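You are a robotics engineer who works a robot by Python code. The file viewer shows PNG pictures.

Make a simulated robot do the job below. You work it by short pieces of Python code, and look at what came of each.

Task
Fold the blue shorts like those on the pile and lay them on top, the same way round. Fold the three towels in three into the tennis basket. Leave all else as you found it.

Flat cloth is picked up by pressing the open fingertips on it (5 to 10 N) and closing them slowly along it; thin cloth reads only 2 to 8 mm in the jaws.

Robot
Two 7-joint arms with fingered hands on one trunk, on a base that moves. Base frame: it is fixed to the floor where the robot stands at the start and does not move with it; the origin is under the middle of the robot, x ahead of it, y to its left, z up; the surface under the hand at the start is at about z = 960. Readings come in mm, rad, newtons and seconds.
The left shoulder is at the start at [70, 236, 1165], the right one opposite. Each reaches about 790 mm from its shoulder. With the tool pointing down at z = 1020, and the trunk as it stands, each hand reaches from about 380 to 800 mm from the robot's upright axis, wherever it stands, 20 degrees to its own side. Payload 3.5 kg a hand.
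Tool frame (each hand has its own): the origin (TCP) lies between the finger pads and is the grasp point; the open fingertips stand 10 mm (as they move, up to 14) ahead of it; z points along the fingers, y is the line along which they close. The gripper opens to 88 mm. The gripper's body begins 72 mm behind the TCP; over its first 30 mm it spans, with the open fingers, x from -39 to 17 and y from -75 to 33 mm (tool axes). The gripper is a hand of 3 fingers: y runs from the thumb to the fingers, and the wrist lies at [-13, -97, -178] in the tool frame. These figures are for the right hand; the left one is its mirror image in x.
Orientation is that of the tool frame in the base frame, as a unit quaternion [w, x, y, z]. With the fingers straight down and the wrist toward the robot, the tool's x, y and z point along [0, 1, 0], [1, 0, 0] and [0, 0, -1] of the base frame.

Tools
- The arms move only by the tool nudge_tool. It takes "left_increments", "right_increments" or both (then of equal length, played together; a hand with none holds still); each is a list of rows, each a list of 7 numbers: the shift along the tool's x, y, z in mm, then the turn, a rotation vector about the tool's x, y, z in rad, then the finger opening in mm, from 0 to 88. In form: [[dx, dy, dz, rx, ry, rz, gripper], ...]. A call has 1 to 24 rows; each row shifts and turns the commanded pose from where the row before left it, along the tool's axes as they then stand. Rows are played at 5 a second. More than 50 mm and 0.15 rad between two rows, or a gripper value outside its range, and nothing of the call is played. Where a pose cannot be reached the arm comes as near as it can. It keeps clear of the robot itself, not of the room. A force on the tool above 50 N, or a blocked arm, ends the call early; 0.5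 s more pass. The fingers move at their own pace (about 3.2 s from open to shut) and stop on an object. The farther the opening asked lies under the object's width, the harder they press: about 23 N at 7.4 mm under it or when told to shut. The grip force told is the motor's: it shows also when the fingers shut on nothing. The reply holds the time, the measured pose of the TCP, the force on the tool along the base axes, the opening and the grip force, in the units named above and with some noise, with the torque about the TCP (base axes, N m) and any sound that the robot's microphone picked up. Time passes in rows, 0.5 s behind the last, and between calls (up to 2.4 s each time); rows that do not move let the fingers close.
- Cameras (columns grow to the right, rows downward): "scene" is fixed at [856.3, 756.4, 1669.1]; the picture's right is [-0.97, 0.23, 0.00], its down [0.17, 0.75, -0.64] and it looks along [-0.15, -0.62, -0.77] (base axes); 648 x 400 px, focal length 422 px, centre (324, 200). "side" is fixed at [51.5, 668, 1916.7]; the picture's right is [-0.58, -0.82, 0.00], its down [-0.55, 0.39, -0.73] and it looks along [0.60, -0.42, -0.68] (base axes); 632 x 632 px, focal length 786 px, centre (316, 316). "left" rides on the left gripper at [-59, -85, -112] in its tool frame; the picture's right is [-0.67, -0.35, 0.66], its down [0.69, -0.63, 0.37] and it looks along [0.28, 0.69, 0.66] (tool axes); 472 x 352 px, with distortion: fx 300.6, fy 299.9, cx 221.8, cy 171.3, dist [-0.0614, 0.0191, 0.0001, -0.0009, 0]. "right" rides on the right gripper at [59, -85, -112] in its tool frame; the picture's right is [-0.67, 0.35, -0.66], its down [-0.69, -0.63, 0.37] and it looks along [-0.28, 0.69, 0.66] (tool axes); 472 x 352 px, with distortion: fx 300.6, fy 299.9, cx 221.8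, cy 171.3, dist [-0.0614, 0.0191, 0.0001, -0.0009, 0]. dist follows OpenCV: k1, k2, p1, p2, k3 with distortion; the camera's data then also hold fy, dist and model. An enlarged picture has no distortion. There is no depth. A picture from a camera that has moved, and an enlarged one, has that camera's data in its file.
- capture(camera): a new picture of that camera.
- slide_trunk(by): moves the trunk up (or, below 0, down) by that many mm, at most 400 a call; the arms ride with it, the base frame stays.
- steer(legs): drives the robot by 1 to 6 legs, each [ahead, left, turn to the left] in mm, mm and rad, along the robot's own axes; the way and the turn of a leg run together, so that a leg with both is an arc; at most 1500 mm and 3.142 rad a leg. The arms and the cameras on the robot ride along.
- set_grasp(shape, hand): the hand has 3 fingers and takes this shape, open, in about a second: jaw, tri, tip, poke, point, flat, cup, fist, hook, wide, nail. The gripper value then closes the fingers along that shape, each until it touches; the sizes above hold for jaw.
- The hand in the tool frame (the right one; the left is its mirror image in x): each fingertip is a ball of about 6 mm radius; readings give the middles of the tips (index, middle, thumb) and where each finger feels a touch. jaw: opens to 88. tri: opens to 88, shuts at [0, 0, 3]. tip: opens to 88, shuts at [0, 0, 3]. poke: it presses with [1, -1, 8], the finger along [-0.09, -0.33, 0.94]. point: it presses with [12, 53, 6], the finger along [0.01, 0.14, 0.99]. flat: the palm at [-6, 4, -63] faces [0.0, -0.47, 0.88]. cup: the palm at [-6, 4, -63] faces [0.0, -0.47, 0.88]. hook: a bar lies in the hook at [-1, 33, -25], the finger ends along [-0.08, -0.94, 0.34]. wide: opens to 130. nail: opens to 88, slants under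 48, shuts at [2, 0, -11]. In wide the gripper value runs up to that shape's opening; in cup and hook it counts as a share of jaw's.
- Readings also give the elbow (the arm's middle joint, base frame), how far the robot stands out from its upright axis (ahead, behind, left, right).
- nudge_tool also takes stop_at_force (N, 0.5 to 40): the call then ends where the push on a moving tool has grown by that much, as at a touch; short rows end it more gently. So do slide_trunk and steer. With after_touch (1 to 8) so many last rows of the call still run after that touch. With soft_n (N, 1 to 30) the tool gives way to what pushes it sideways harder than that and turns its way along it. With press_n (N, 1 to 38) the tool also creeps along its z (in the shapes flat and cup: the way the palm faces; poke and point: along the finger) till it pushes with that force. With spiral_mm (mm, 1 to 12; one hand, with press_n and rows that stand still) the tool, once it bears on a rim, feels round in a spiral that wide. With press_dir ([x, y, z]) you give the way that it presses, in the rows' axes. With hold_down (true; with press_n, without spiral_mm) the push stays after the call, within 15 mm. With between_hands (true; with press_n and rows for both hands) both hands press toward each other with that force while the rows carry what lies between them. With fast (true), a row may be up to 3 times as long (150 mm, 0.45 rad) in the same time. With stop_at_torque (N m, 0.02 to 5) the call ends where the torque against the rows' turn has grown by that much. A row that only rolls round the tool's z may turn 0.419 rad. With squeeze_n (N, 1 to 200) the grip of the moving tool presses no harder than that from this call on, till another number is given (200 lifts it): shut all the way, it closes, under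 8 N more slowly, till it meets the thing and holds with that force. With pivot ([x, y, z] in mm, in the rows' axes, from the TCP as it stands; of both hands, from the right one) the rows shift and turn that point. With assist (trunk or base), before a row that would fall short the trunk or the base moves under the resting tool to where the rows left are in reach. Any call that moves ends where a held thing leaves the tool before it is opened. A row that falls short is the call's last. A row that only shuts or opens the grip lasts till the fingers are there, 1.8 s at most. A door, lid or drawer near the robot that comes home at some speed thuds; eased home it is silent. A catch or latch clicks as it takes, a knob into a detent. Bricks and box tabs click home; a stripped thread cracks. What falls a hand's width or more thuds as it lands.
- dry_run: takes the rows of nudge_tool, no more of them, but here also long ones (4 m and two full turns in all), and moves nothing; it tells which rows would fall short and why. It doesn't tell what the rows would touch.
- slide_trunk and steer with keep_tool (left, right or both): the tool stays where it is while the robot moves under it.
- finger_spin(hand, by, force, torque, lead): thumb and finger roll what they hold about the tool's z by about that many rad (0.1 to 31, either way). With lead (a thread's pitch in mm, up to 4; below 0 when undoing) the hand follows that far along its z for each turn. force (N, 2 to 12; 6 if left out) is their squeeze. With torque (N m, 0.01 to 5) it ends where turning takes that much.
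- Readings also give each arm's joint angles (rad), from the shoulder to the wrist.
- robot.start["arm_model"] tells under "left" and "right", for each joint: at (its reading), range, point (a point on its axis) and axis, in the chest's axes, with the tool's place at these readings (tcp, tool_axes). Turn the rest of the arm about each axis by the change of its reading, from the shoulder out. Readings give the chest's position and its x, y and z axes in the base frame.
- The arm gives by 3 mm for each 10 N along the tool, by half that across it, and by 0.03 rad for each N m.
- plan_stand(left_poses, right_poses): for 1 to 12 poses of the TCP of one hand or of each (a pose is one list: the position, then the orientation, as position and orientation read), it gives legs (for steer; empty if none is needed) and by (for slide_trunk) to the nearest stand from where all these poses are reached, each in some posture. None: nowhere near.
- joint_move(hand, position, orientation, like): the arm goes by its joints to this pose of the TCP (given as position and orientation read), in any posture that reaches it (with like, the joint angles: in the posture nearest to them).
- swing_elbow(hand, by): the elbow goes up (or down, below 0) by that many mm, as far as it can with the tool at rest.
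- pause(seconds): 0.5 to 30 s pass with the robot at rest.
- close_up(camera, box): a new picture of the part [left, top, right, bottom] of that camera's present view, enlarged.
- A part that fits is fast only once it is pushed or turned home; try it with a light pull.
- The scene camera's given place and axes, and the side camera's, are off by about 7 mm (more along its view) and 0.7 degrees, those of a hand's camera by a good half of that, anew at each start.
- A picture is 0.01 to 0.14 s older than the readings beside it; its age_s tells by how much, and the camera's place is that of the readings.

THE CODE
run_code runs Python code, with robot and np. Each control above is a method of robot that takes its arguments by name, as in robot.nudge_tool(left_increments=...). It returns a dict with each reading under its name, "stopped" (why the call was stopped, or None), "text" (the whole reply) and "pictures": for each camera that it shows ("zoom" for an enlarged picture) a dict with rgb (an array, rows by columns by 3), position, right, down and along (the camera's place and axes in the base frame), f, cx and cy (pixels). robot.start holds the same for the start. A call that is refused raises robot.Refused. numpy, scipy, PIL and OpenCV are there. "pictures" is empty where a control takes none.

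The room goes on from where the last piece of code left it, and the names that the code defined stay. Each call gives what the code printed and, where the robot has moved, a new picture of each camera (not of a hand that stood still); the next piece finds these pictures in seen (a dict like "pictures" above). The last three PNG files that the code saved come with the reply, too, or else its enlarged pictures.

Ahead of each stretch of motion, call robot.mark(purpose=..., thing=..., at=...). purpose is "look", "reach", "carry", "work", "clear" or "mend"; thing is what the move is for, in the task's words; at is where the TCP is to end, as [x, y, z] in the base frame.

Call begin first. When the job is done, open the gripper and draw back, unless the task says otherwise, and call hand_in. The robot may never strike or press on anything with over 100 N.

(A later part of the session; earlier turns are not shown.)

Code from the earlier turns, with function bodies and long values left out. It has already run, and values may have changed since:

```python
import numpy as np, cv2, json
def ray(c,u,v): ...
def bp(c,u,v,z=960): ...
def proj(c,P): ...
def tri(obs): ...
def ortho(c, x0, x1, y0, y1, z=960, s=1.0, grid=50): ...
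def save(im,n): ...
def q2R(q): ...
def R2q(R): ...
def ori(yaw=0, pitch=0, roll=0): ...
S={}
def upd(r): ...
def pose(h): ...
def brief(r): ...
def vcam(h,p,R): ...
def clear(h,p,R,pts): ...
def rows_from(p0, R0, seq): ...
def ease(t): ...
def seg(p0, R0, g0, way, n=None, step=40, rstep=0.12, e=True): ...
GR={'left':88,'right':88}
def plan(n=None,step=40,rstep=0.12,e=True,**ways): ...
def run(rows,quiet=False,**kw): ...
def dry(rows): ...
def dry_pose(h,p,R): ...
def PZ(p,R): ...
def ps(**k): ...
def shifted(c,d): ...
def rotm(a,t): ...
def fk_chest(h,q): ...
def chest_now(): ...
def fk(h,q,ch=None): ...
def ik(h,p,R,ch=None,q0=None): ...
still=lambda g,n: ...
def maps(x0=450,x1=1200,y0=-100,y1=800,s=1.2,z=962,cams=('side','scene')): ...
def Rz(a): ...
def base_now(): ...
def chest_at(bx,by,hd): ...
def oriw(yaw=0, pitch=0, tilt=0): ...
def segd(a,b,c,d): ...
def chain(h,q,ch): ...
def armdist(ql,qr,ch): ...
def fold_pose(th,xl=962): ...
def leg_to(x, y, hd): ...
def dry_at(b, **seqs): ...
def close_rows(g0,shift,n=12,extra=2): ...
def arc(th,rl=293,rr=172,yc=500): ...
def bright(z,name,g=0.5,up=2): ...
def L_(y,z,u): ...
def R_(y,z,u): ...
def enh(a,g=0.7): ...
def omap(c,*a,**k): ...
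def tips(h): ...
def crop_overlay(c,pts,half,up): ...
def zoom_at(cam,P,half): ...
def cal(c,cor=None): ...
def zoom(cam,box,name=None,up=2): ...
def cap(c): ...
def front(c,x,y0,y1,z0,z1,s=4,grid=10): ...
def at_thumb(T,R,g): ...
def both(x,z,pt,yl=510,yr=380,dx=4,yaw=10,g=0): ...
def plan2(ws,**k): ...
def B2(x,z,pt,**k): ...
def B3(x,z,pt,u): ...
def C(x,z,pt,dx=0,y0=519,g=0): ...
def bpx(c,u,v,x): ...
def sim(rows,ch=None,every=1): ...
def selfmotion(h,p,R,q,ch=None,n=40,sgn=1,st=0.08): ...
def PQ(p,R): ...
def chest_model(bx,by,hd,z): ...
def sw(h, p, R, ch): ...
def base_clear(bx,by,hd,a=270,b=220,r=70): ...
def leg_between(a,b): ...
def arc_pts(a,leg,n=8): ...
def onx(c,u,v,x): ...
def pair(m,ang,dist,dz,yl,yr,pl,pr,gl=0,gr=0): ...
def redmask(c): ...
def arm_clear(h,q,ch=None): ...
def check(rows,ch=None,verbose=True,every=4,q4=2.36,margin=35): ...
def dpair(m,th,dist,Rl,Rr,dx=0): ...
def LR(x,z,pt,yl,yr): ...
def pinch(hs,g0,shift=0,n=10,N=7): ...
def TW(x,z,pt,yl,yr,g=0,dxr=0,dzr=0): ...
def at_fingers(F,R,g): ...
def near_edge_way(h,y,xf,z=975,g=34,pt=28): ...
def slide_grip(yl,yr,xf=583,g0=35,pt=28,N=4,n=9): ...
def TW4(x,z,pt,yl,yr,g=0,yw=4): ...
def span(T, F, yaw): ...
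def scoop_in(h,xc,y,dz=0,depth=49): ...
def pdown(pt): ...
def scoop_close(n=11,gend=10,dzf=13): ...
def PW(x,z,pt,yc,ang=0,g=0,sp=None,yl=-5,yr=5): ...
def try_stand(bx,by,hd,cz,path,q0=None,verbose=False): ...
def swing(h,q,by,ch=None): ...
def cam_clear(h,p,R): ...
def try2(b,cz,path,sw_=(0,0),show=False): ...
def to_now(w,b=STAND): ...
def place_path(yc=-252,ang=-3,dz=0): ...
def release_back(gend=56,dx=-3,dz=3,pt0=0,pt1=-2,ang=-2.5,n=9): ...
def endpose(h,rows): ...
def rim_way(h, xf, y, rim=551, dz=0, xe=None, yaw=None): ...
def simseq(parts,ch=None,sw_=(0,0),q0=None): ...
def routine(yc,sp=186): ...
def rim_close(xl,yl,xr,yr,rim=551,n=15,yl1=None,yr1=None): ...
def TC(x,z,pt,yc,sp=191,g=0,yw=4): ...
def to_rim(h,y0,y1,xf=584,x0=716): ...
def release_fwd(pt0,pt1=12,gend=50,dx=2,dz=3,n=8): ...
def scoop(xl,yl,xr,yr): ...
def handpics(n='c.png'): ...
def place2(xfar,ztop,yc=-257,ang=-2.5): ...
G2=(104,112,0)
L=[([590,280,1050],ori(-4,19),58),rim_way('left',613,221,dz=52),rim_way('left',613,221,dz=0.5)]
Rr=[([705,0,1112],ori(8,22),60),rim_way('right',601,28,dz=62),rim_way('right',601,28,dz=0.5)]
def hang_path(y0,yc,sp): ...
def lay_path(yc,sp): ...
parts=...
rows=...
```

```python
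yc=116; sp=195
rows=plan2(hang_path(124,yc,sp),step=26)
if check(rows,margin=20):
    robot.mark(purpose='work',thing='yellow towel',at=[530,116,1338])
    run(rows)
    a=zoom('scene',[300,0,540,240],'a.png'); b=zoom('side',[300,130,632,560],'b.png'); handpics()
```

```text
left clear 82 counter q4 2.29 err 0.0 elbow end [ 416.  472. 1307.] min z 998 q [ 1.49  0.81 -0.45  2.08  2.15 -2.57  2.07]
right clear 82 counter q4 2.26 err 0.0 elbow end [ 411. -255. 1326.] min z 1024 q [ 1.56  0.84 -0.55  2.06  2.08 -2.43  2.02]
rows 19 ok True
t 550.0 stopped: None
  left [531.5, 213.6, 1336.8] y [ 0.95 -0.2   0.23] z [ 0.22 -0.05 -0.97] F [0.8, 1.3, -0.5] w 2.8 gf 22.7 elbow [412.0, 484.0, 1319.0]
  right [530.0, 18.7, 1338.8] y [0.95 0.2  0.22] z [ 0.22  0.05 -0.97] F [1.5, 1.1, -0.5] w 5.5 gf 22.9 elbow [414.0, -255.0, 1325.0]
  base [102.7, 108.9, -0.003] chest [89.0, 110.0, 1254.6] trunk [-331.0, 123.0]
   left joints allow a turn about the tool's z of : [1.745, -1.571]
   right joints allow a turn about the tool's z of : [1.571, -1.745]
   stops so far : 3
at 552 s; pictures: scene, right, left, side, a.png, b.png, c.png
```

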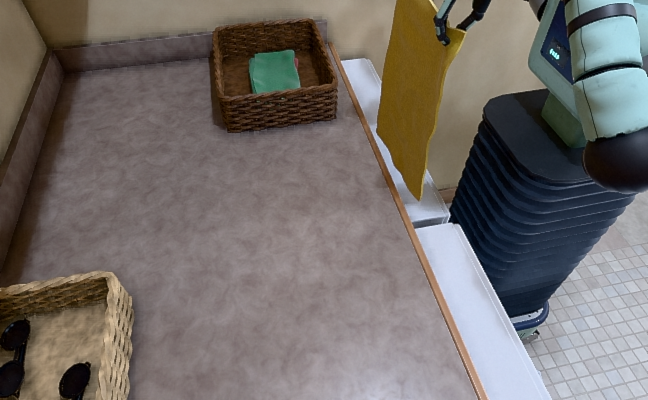

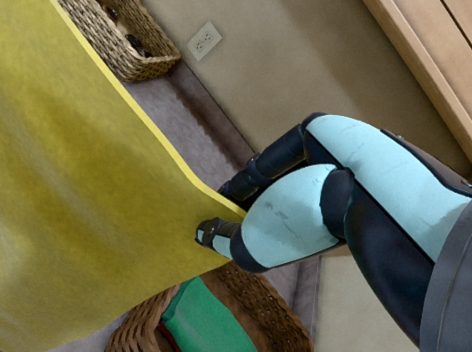

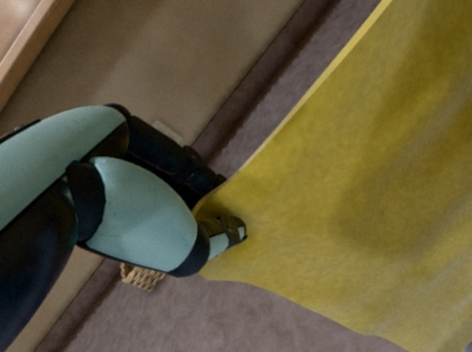

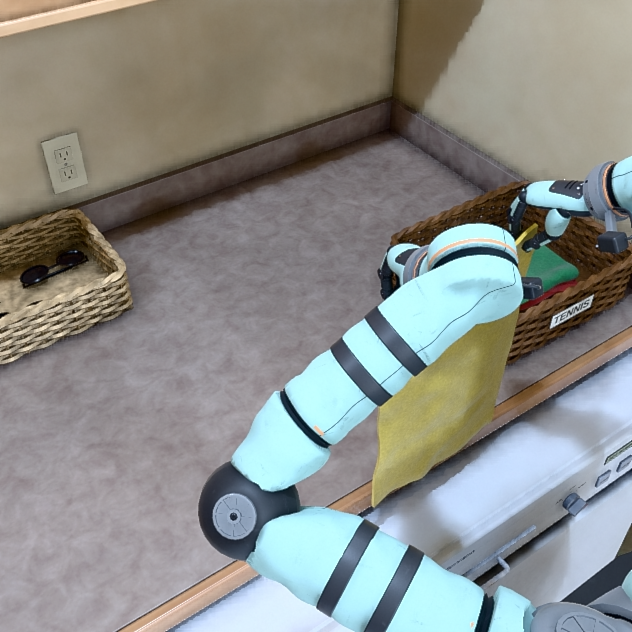

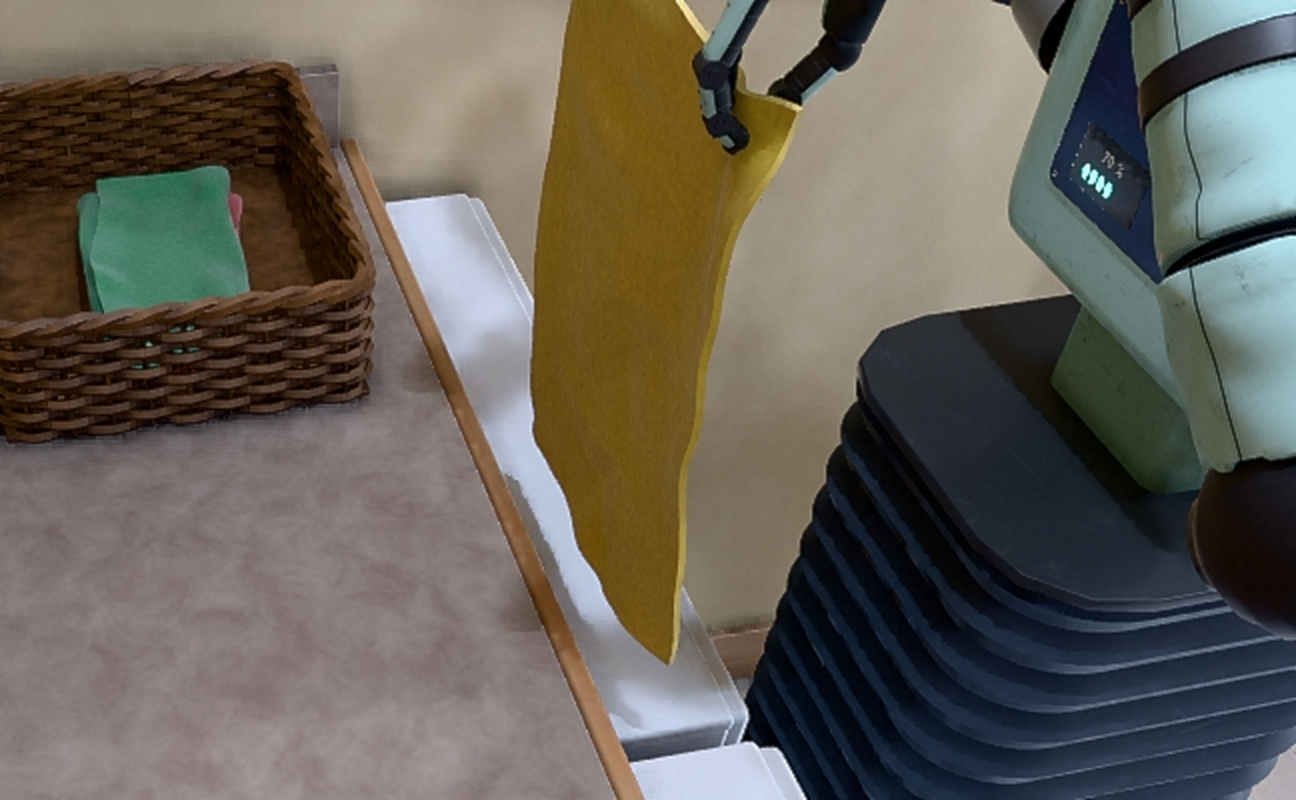

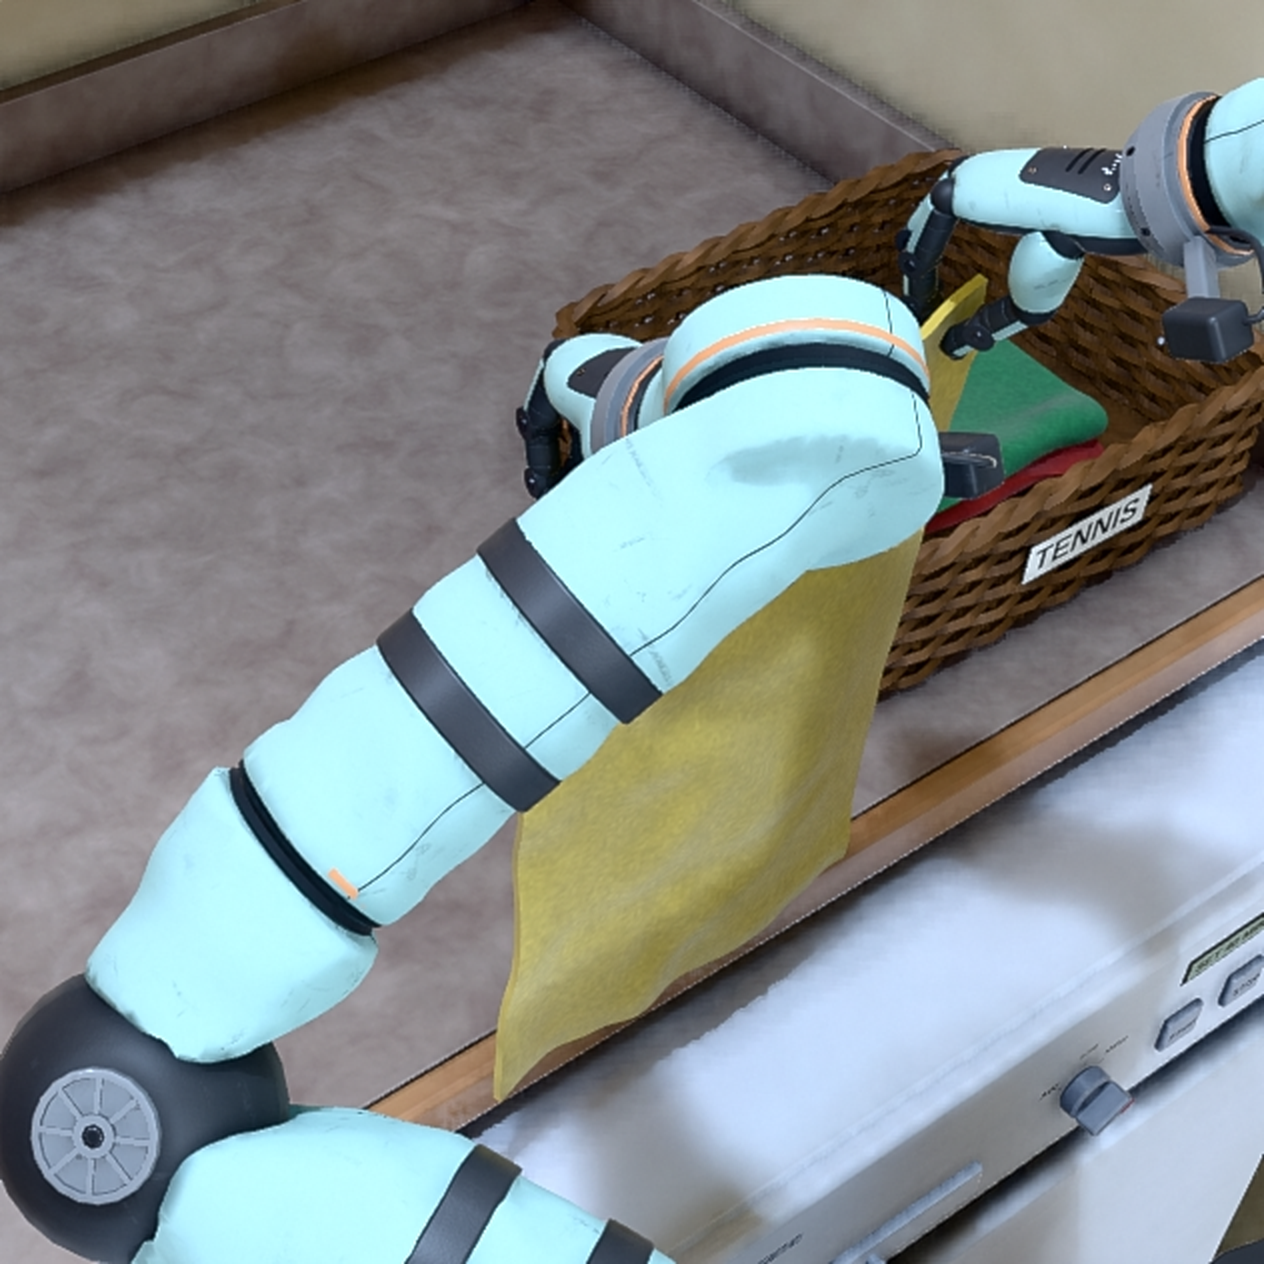

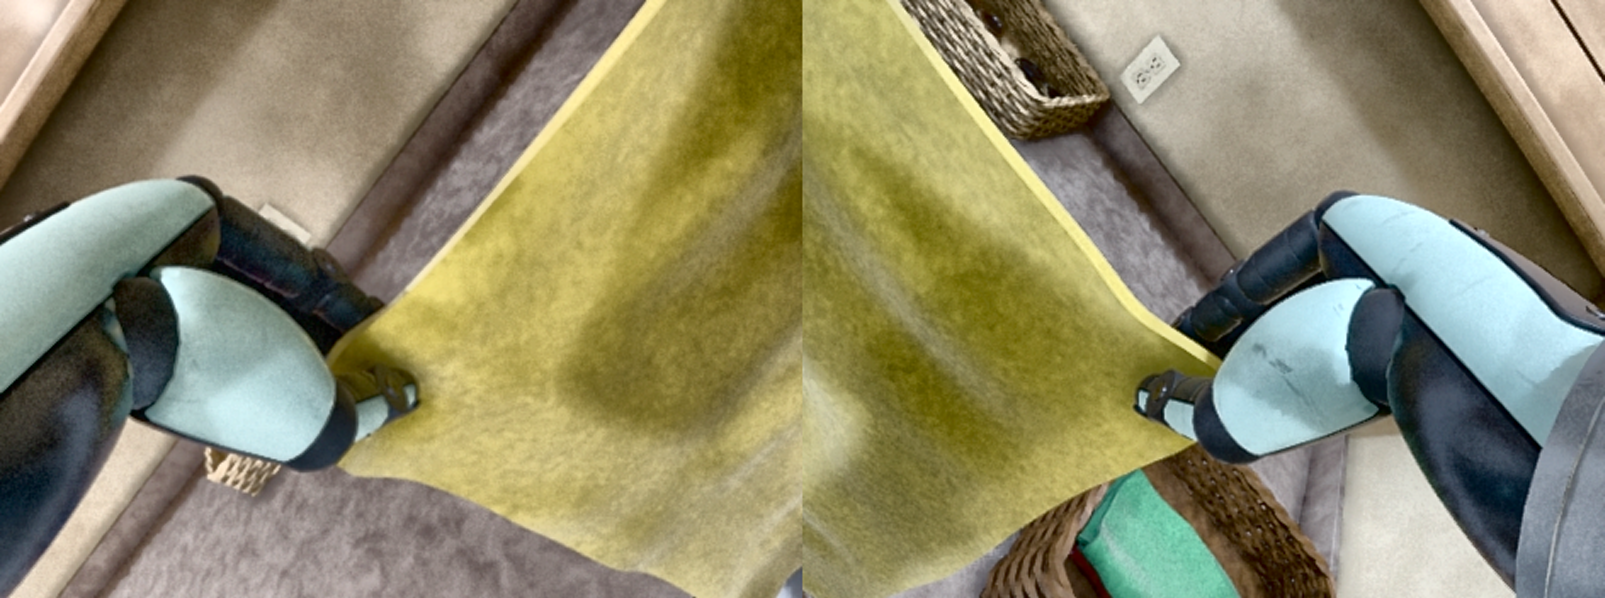

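```python
print('BL',tri([(a,669/2,664/2),(b,499/2,1101/2)]),'BR',tri([(a,535/2,436/2),(b,846/2,856/2)]))
rows=plan2(lay_path(yc,sp),step=24)
if check(rows,margin=20):
    robot.mark(purpose='work',thing='yellow towel',at=[856,116,1074])
    run(rows)
    a=zoom('scene',[200,40,440,240],'a.png'); b=zoom('side',[270,230,560,520])
    m1=omap(a,500,900,-80,280,z=963,s=2.2,grid=20); m2=omap(b,500,900,-80,280,z=963,s=2.2,grid=20); save(np.hstack([m1,m2]),'c.png')
```

```text
BL (array([516.14510891, 246.18197213, 994.22704768]), [1.4374221777615672, 1.4374221777615963]) BR (array([527.56001141,   8.93574459, 989.97051074]), [5.877194204426167, 5.877194204426148])
left clear 142 counter q4 2.17 err 0.0 elbow end [ 431.  367. 1168.] min z 1137 q [ 1.2   0.35 -0.66  0.87  0.5  -0.88  0.96]
right clear 61 b_near q4 2.15 err 0.0 elbow end [ 432. -140. 1176.] min z 1144 q [ 1.24  0.32 -0.71  0.83  0.5  -0.87  1.  ]
rows 25 ok True
t 560.0 stopped: None
  left [855.9, 212.7, 1072.6] y [ 0.89 -0.07  0.45] z [ 0.45 -0.03 -0.89] F [0.7, 1.2, -0.6] w 2.5 gf 22.9 elbow [431.0, 366.0, 1167.0]
  right [857.9, 19.0, 1075.5] y [0.89 0.07 0.46] z [ 0.46  0.03 -0.89] F [-0.5, -0.2, 0.6] w 5.5 gf 22.8 elbow [431.0, -135.0, 1172.0]
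  base [102.7, 108.9, -0.003] chest [91.1, 110.0, 1256.4] trunk [-331.0, 123.0]
   left joints allow a turn about the tool's z of : [0.349, -0.698]
   right joints allow a turn about the tool's z of : [0.698, -0.349]
   stops so far : 3
at 561 s; pictures: scene, right, left, side, a.png, c.png
```

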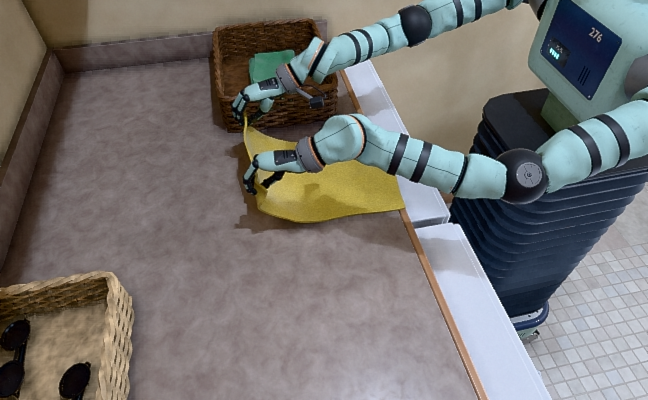

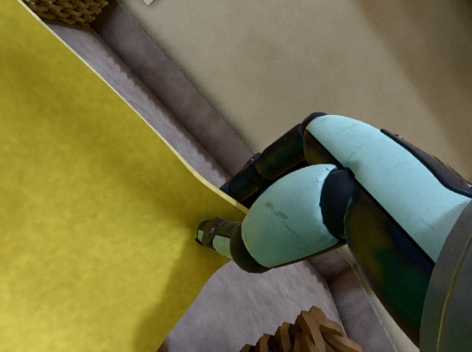

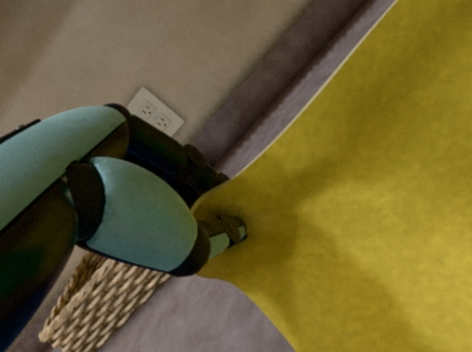

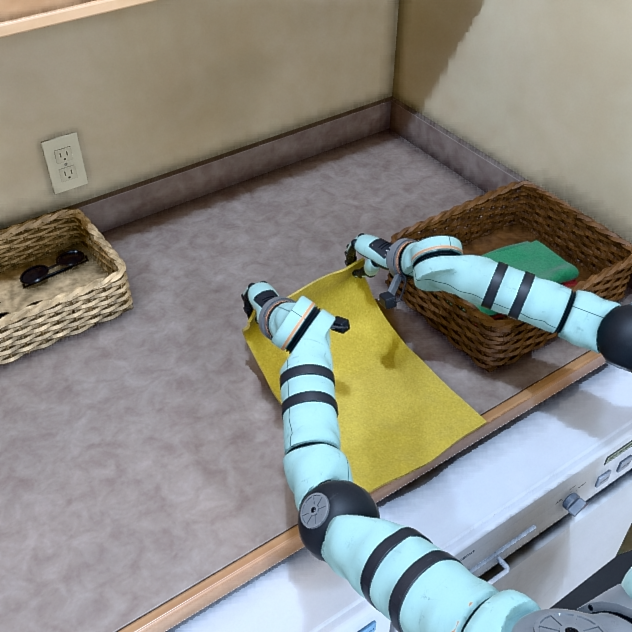

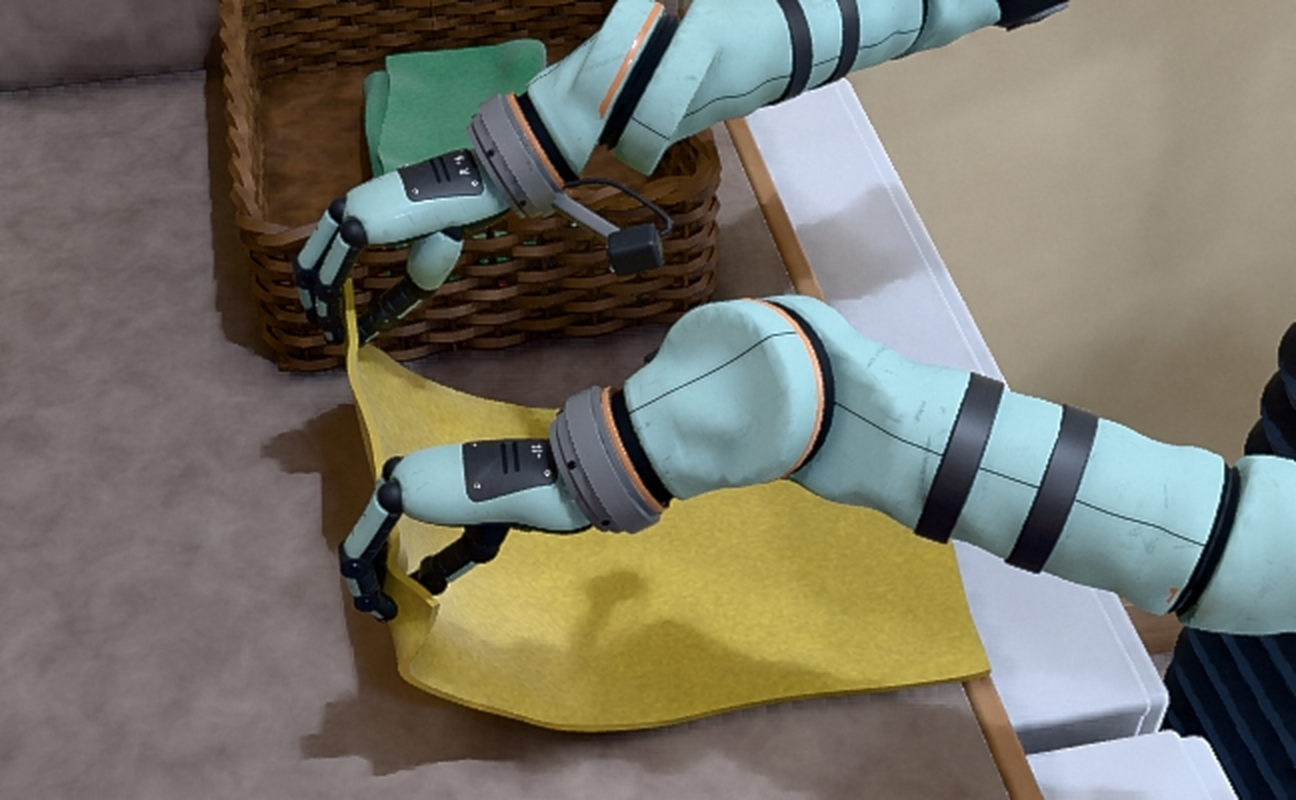

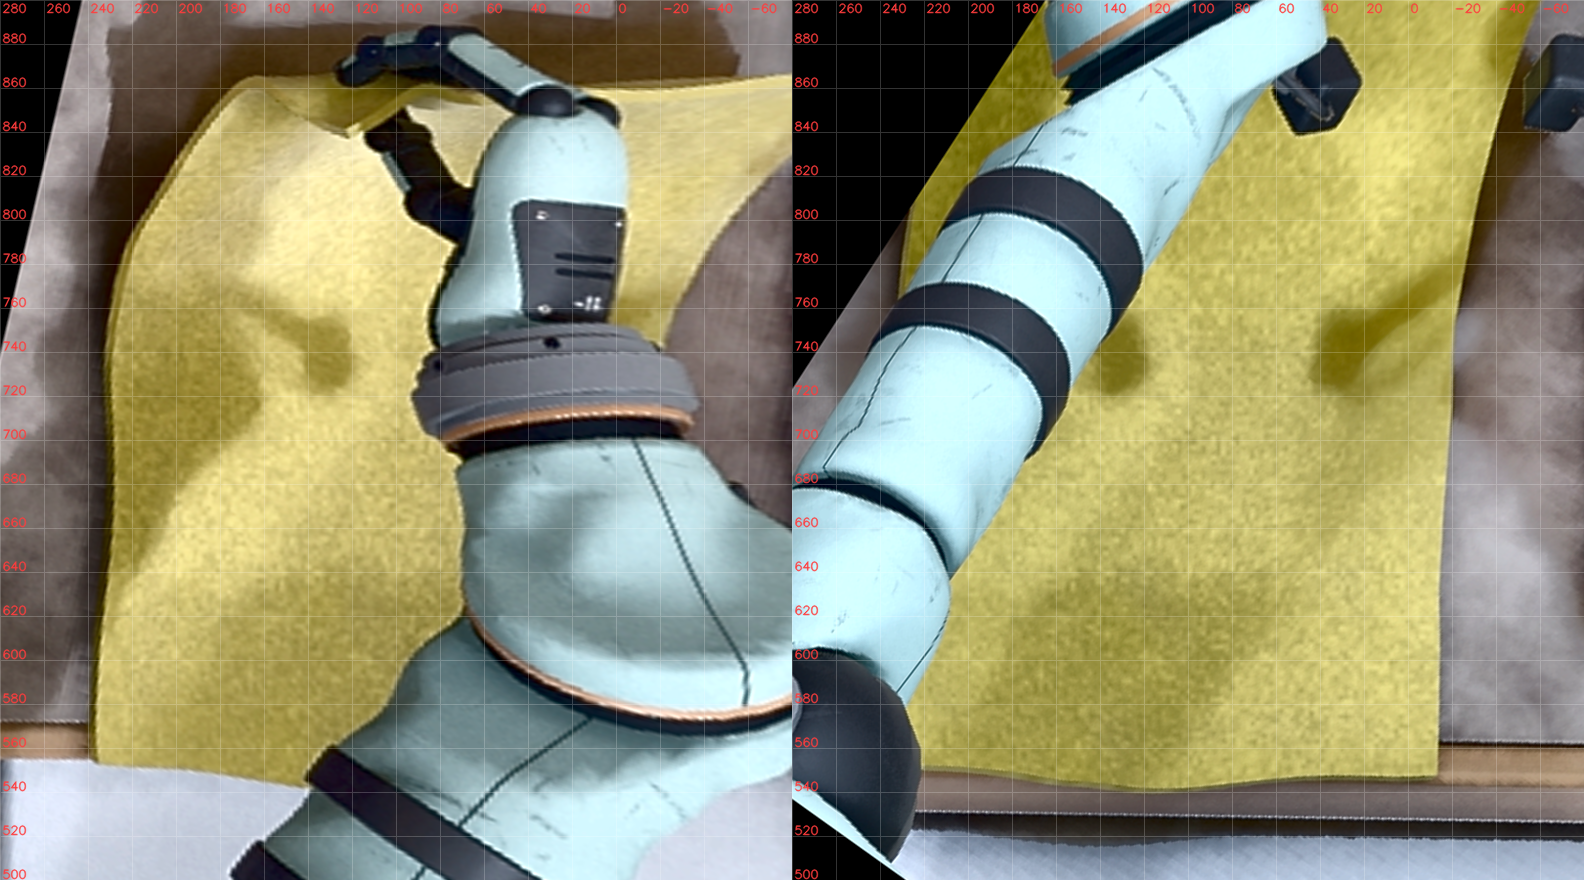

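```python
print(pose('left')[0],pose('right')[0],GR)
yc=114; sp=195
ws=[TC(815,1062,31,115,sp),TC(768,1040,35,yc,sp),TC(733,1010,37,yc,sp),TC(715,985,37,yc,sp)]
rows=plan2(ws,step=18)
if check(rows,margin=20):
    robot.mark(purpose='work',thing='yellow towel',at=[715,114,985])
    run(rows)
    a=zoom('scene',[230,80,430,240],'a.png'); b=zoom('side',[255,270,525,540])
    m1=omap(a,520,860,-60,270,z=966,s=2.6,grid=20); m2=omap(b,520,860,-60,270,z=966,s=2.6,grid=20); save(np.hstack([m1,m2]),'c.png')
```

```text
[ 855.9  212.7 1072.6] [ 857.9   19.  1075.5] {'left': 0.0, 'right': 0.0}
left clear 43 counter q4 1.62 err 0.0 elbow end [ 321.  431. 1031.] min z 1031 q [ 0.61  0.4  -0.64  1.62 -0.04 -1.04  1.3 ]
right clear 37 b_near q4 1.61 err 0.0 elbow end [ 324. -206. 1032.] min z 1032 q [ 0.63  0.38 -0.66  1.61 -0.04 -1.06  1.3 ]
rows 13 ok True
t 564.1 stopped: None
  left [714.6, 212.1, 984.2] y [ 0.79 -0.06  0.61] z [ 0.61 -0.04 -0.79] F [0.9, 0.2, 0.9] w 2.5 gf 23.0 elbow [322.0, 434.0, 1035.0]
  right [713.9, 16.6, 987.3] y [0.8  0.06 0.6 ] z [ 0.59  0.04 -0.8 ] F [0.7, 0.7, 4.3] w 5.5 gf 22.6 elbow [325.0, -208.0, 1036.0]
  base [102.7, 108.9, -0.003] chest [89.1, 109.9, 1256.7] trunk [-331.0, 123.0]
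   left joints allow a turn about the tool's z of : [5.76, -1.047]
   right joints allow a turn about the tool's z of : [1.047, -5.76]
   stops so far : 3
at 564 s; pictures: scene, right, left, side, a.png, c.png
```

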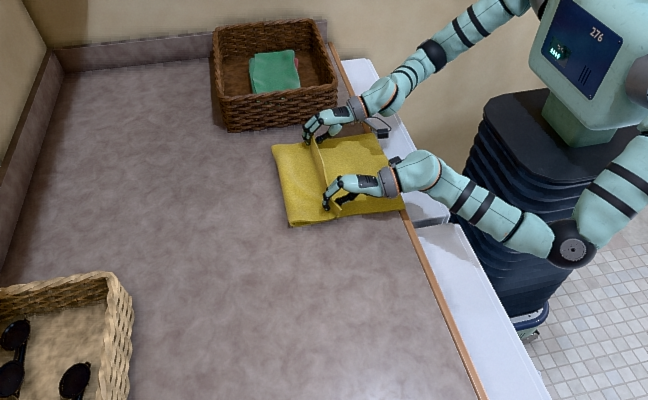

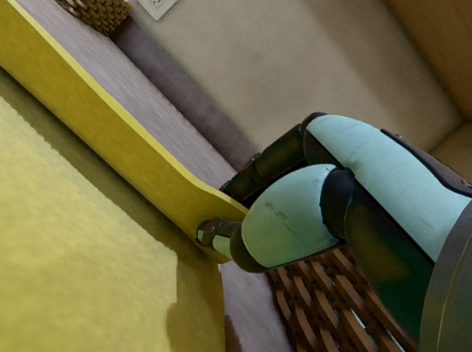

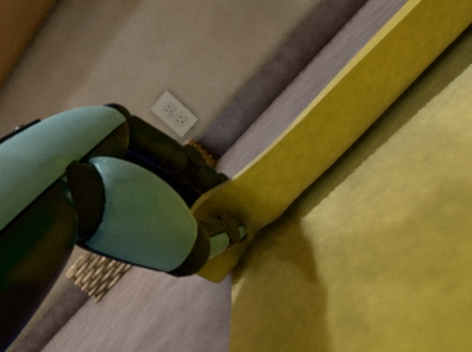

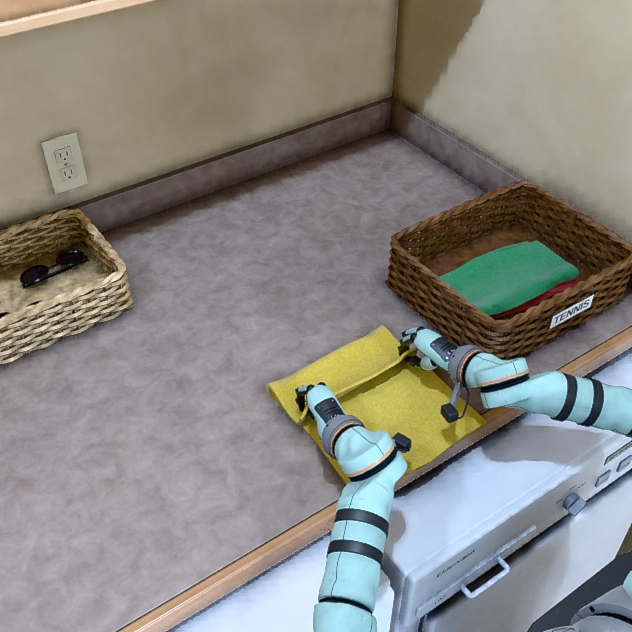

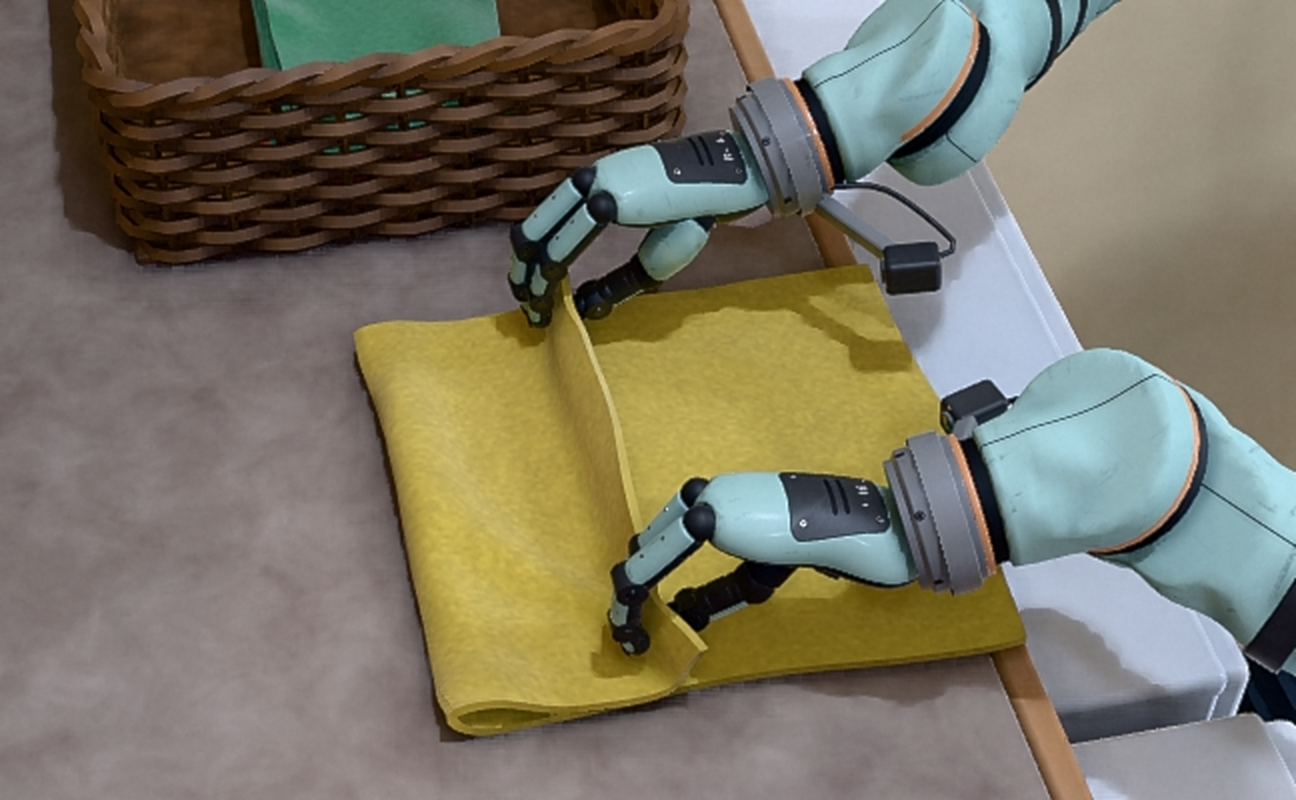

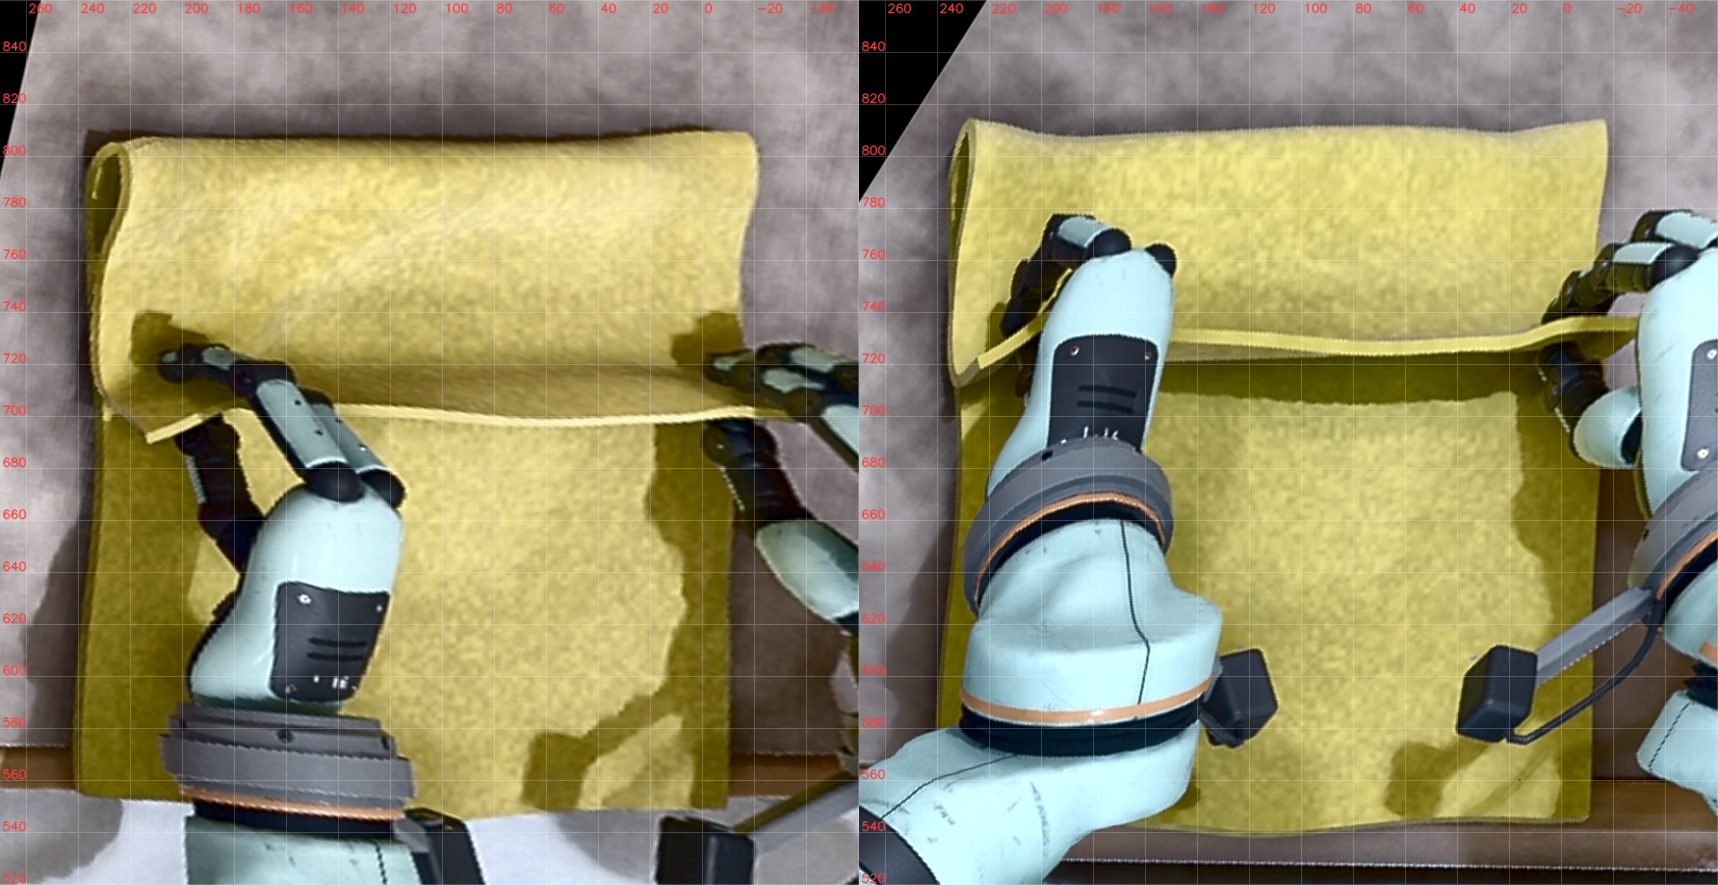

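```python
l1,l2=to_rim('left',211,212,583,x0=715); r1,r2=to_rim('right',17,15,580,x0=715)
rows=plan(left=l1,right=r1,n=7,e=False)
if check(rows,margin=20):
    robot.mark(purpose='clear',thing='yellow towel',at=[693,114,980])
    run(rows,quiet=True)
    rows=plan(left=l2,right=r2,step=14)
    if check(rows,margin=20):
        robot.mark(purpose='reach',thing='yellow towel',at=[557,114,960])
        run(rows)
        print(tips('left').round(1).tolist(),tips('right').round(1).tolist())
    a=zoom('scene',[230,80,430,240],'a.png'); b=zoom('side',[255,270,525,540])
    m1=omap(a,520,860,-60,270,z=966,s=2.6,grid=20); m2=omap(b,520,860,-60,270,z=966,s=2.6,grid=20); save(np.hstack([m1,m2]),'b.png')
```

```text
left clear 45 counter q4 1.63 err 0.0 elbow end [ 355.  420. 1060.] min z 1038 q [ 0.75  0.39 -0.57  1.59  0.62 -1.5   1.16]
right clear 46 b_near q4 1.62 err 0.0 elbow end [ 355. -192. 1059.] min z 1039 q [ 0.76  0.36 -0.57  1.57  0.6  -1.51  1.16]
rows 7 ok True
left clear 59 counter q4 2.17 err 0.0 elbow end [ 243.  470. 1002.] min z 1002 q [ 0.34  0.5  -0.75  2.14  0.16 -1.51  1.4 ]
right clear 50 b_near q4 2.16 err 0.0 elbow end [ 241. -246.  999.] min z 998 q [ 0.34  0.48 -0.77  2.13  0.11 -1.5   1.41]
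rows 15 ok True
t 569.3 stopped: None
  left [556.3, 214.1, 961.2] y [ 0.9  -0.06  0.43] z [ 0.43 -0.03 -0.9 ] F [0.6, 0.5, 1.9] w 41.6 gf 0.0 elbow [245.0, 471.0, 1003.0]
  right [554.7, 14.4, 961.2] y [0.89 0.06 0.46] z [ 0.46  0.03 -0.89] F [-0.1, 0.4, 5.4] w 38.9 gf 0.0 elbow [241.0, -243.0, 998.0]
  base [102.7, 108.9, -0.003] chest [87.2, 109.8, 1256.6] trunk [-331.0, 123.0]
   left joints allow a turn about the tool's z of : [1.571, -0.873]
   right joints allow a turn about the tool's z of : [0.873, -1.571]
   stops so far : 3
[[581.8, 207.2, 968.4], [583.1, 221.4, 969.3], [532.6, 215.0, 946.7]] [[578.0, 21.3, 969.7], [580.0, 6.3, 970.9], [533.1, 13.0, 946.7]]
at 569 s; pictures: scene, right, left, side, a.png, b.png
```

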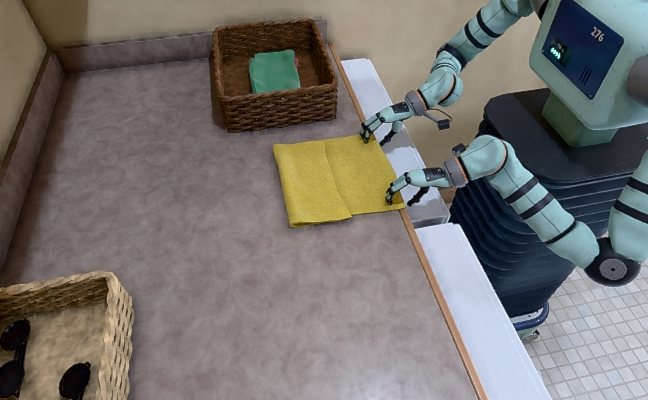

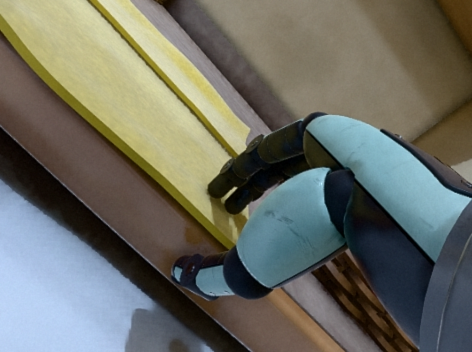

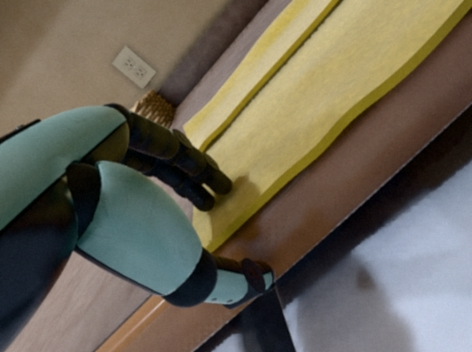

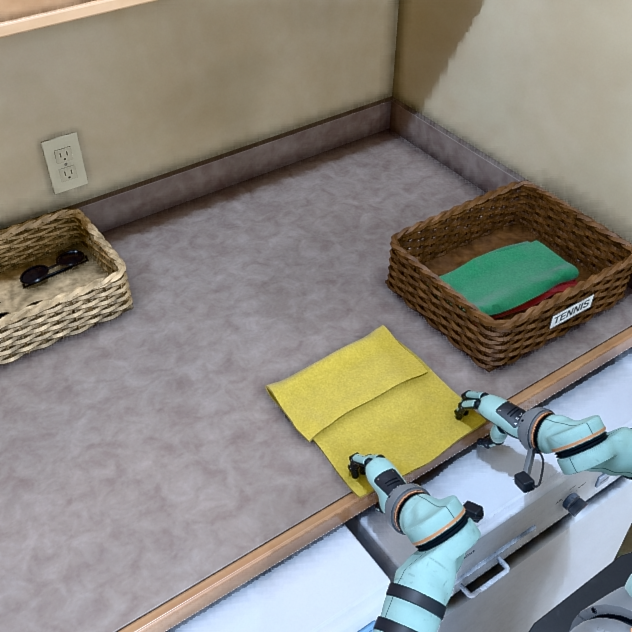

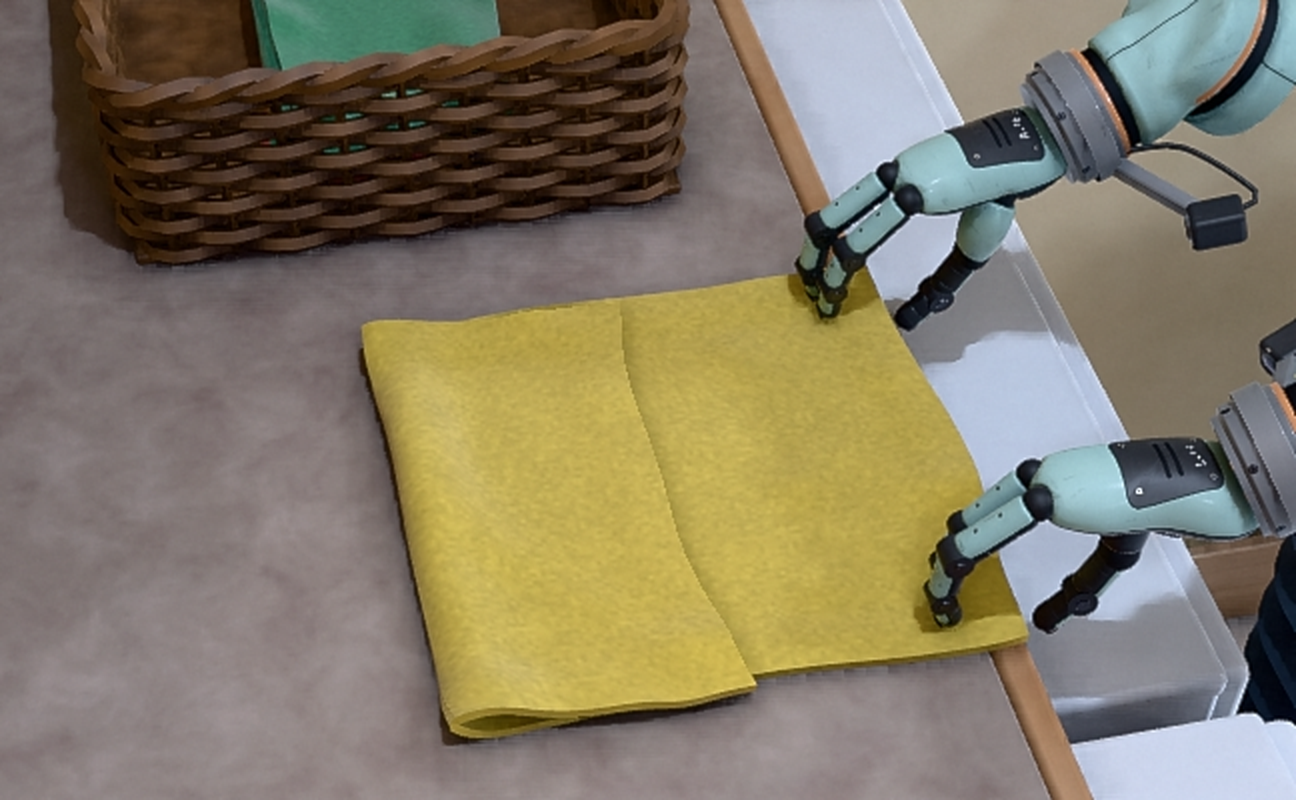

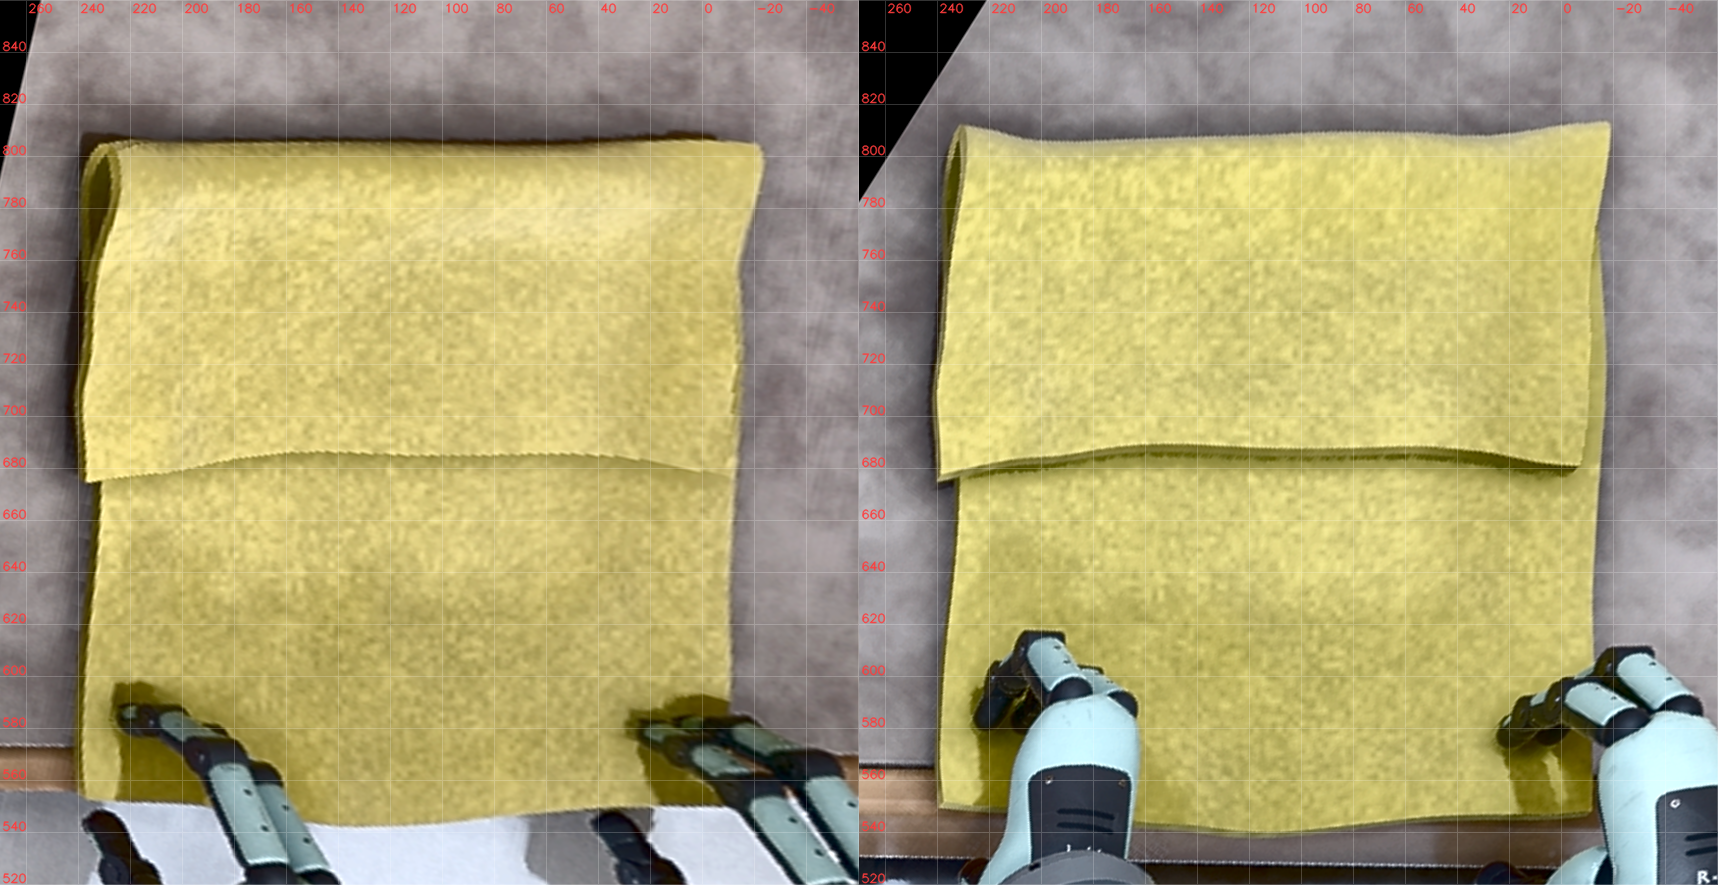

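```python
rows=rim_close(582.5,212.5,579.5,15,n=10)
if check(rows,margin=20):
    run(rows)
    a=zoom('scene',[230,80,430,240]); b=zoom('side',[255,270,525,540])
    m1=omap(a,500,820,-60,270,z=966,s=2.6,grid=20); m2=omap(b,500,820,-60,270,z=966,s=2.6,grid=20); save(np.hstack([m1,m2]),'b.png'); handpics()
```

```text
left clear 60 counter q4 2.19 err 0.0 elbow end [ 230.  476. 1001.] min z 1001 q [ 0.31  0.52 -0.79  2.19  0.04 -1.48  1.44]
right clear 61 counter q4 2.17 err 0.0 elbow end [ 231. -249.  997.] min z 997 q [ 0.32  0.49 -0.8   2.17  0.04 -1.49  1.43]
rows 12 ok True
t 572.5 stopped: None
  left [546.0, 213.2, 967.0] y [ 0.86 -0.06  0.51] z [ 0.5  -0.03 -0.86] F [1.9, 3.2, 4.1] w 9.7 gf 23.1 elbow [231.0, 476.0, 1000.0]
  right [545.6, 15.5, 968.0] y [0.86 0.06 0.5 ] z [ 0.5   0.04 -0.86] F [1.3, 1.4, 6.9] w 8.5 gf 22.7 elbow [234.0, -250.0, 999.0]
  base [102.7, 108.9, -0.003] chest [86.9, 110.6, 1256.6] trunk [-331.0, 123.0]
   left_mean force : [2.01, 2.77, 3.6]
   right_mean force : [1.29, 1.05, 6.77]
   left joints allow a turn about the tool's z of : [1.92, -0.873]
   right joints allow a turn about the tool's z of : [0.873, -1.745]
   stops so far : 3
at 573 s; pictures: scene, right, left, side, b.png, c.png
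```

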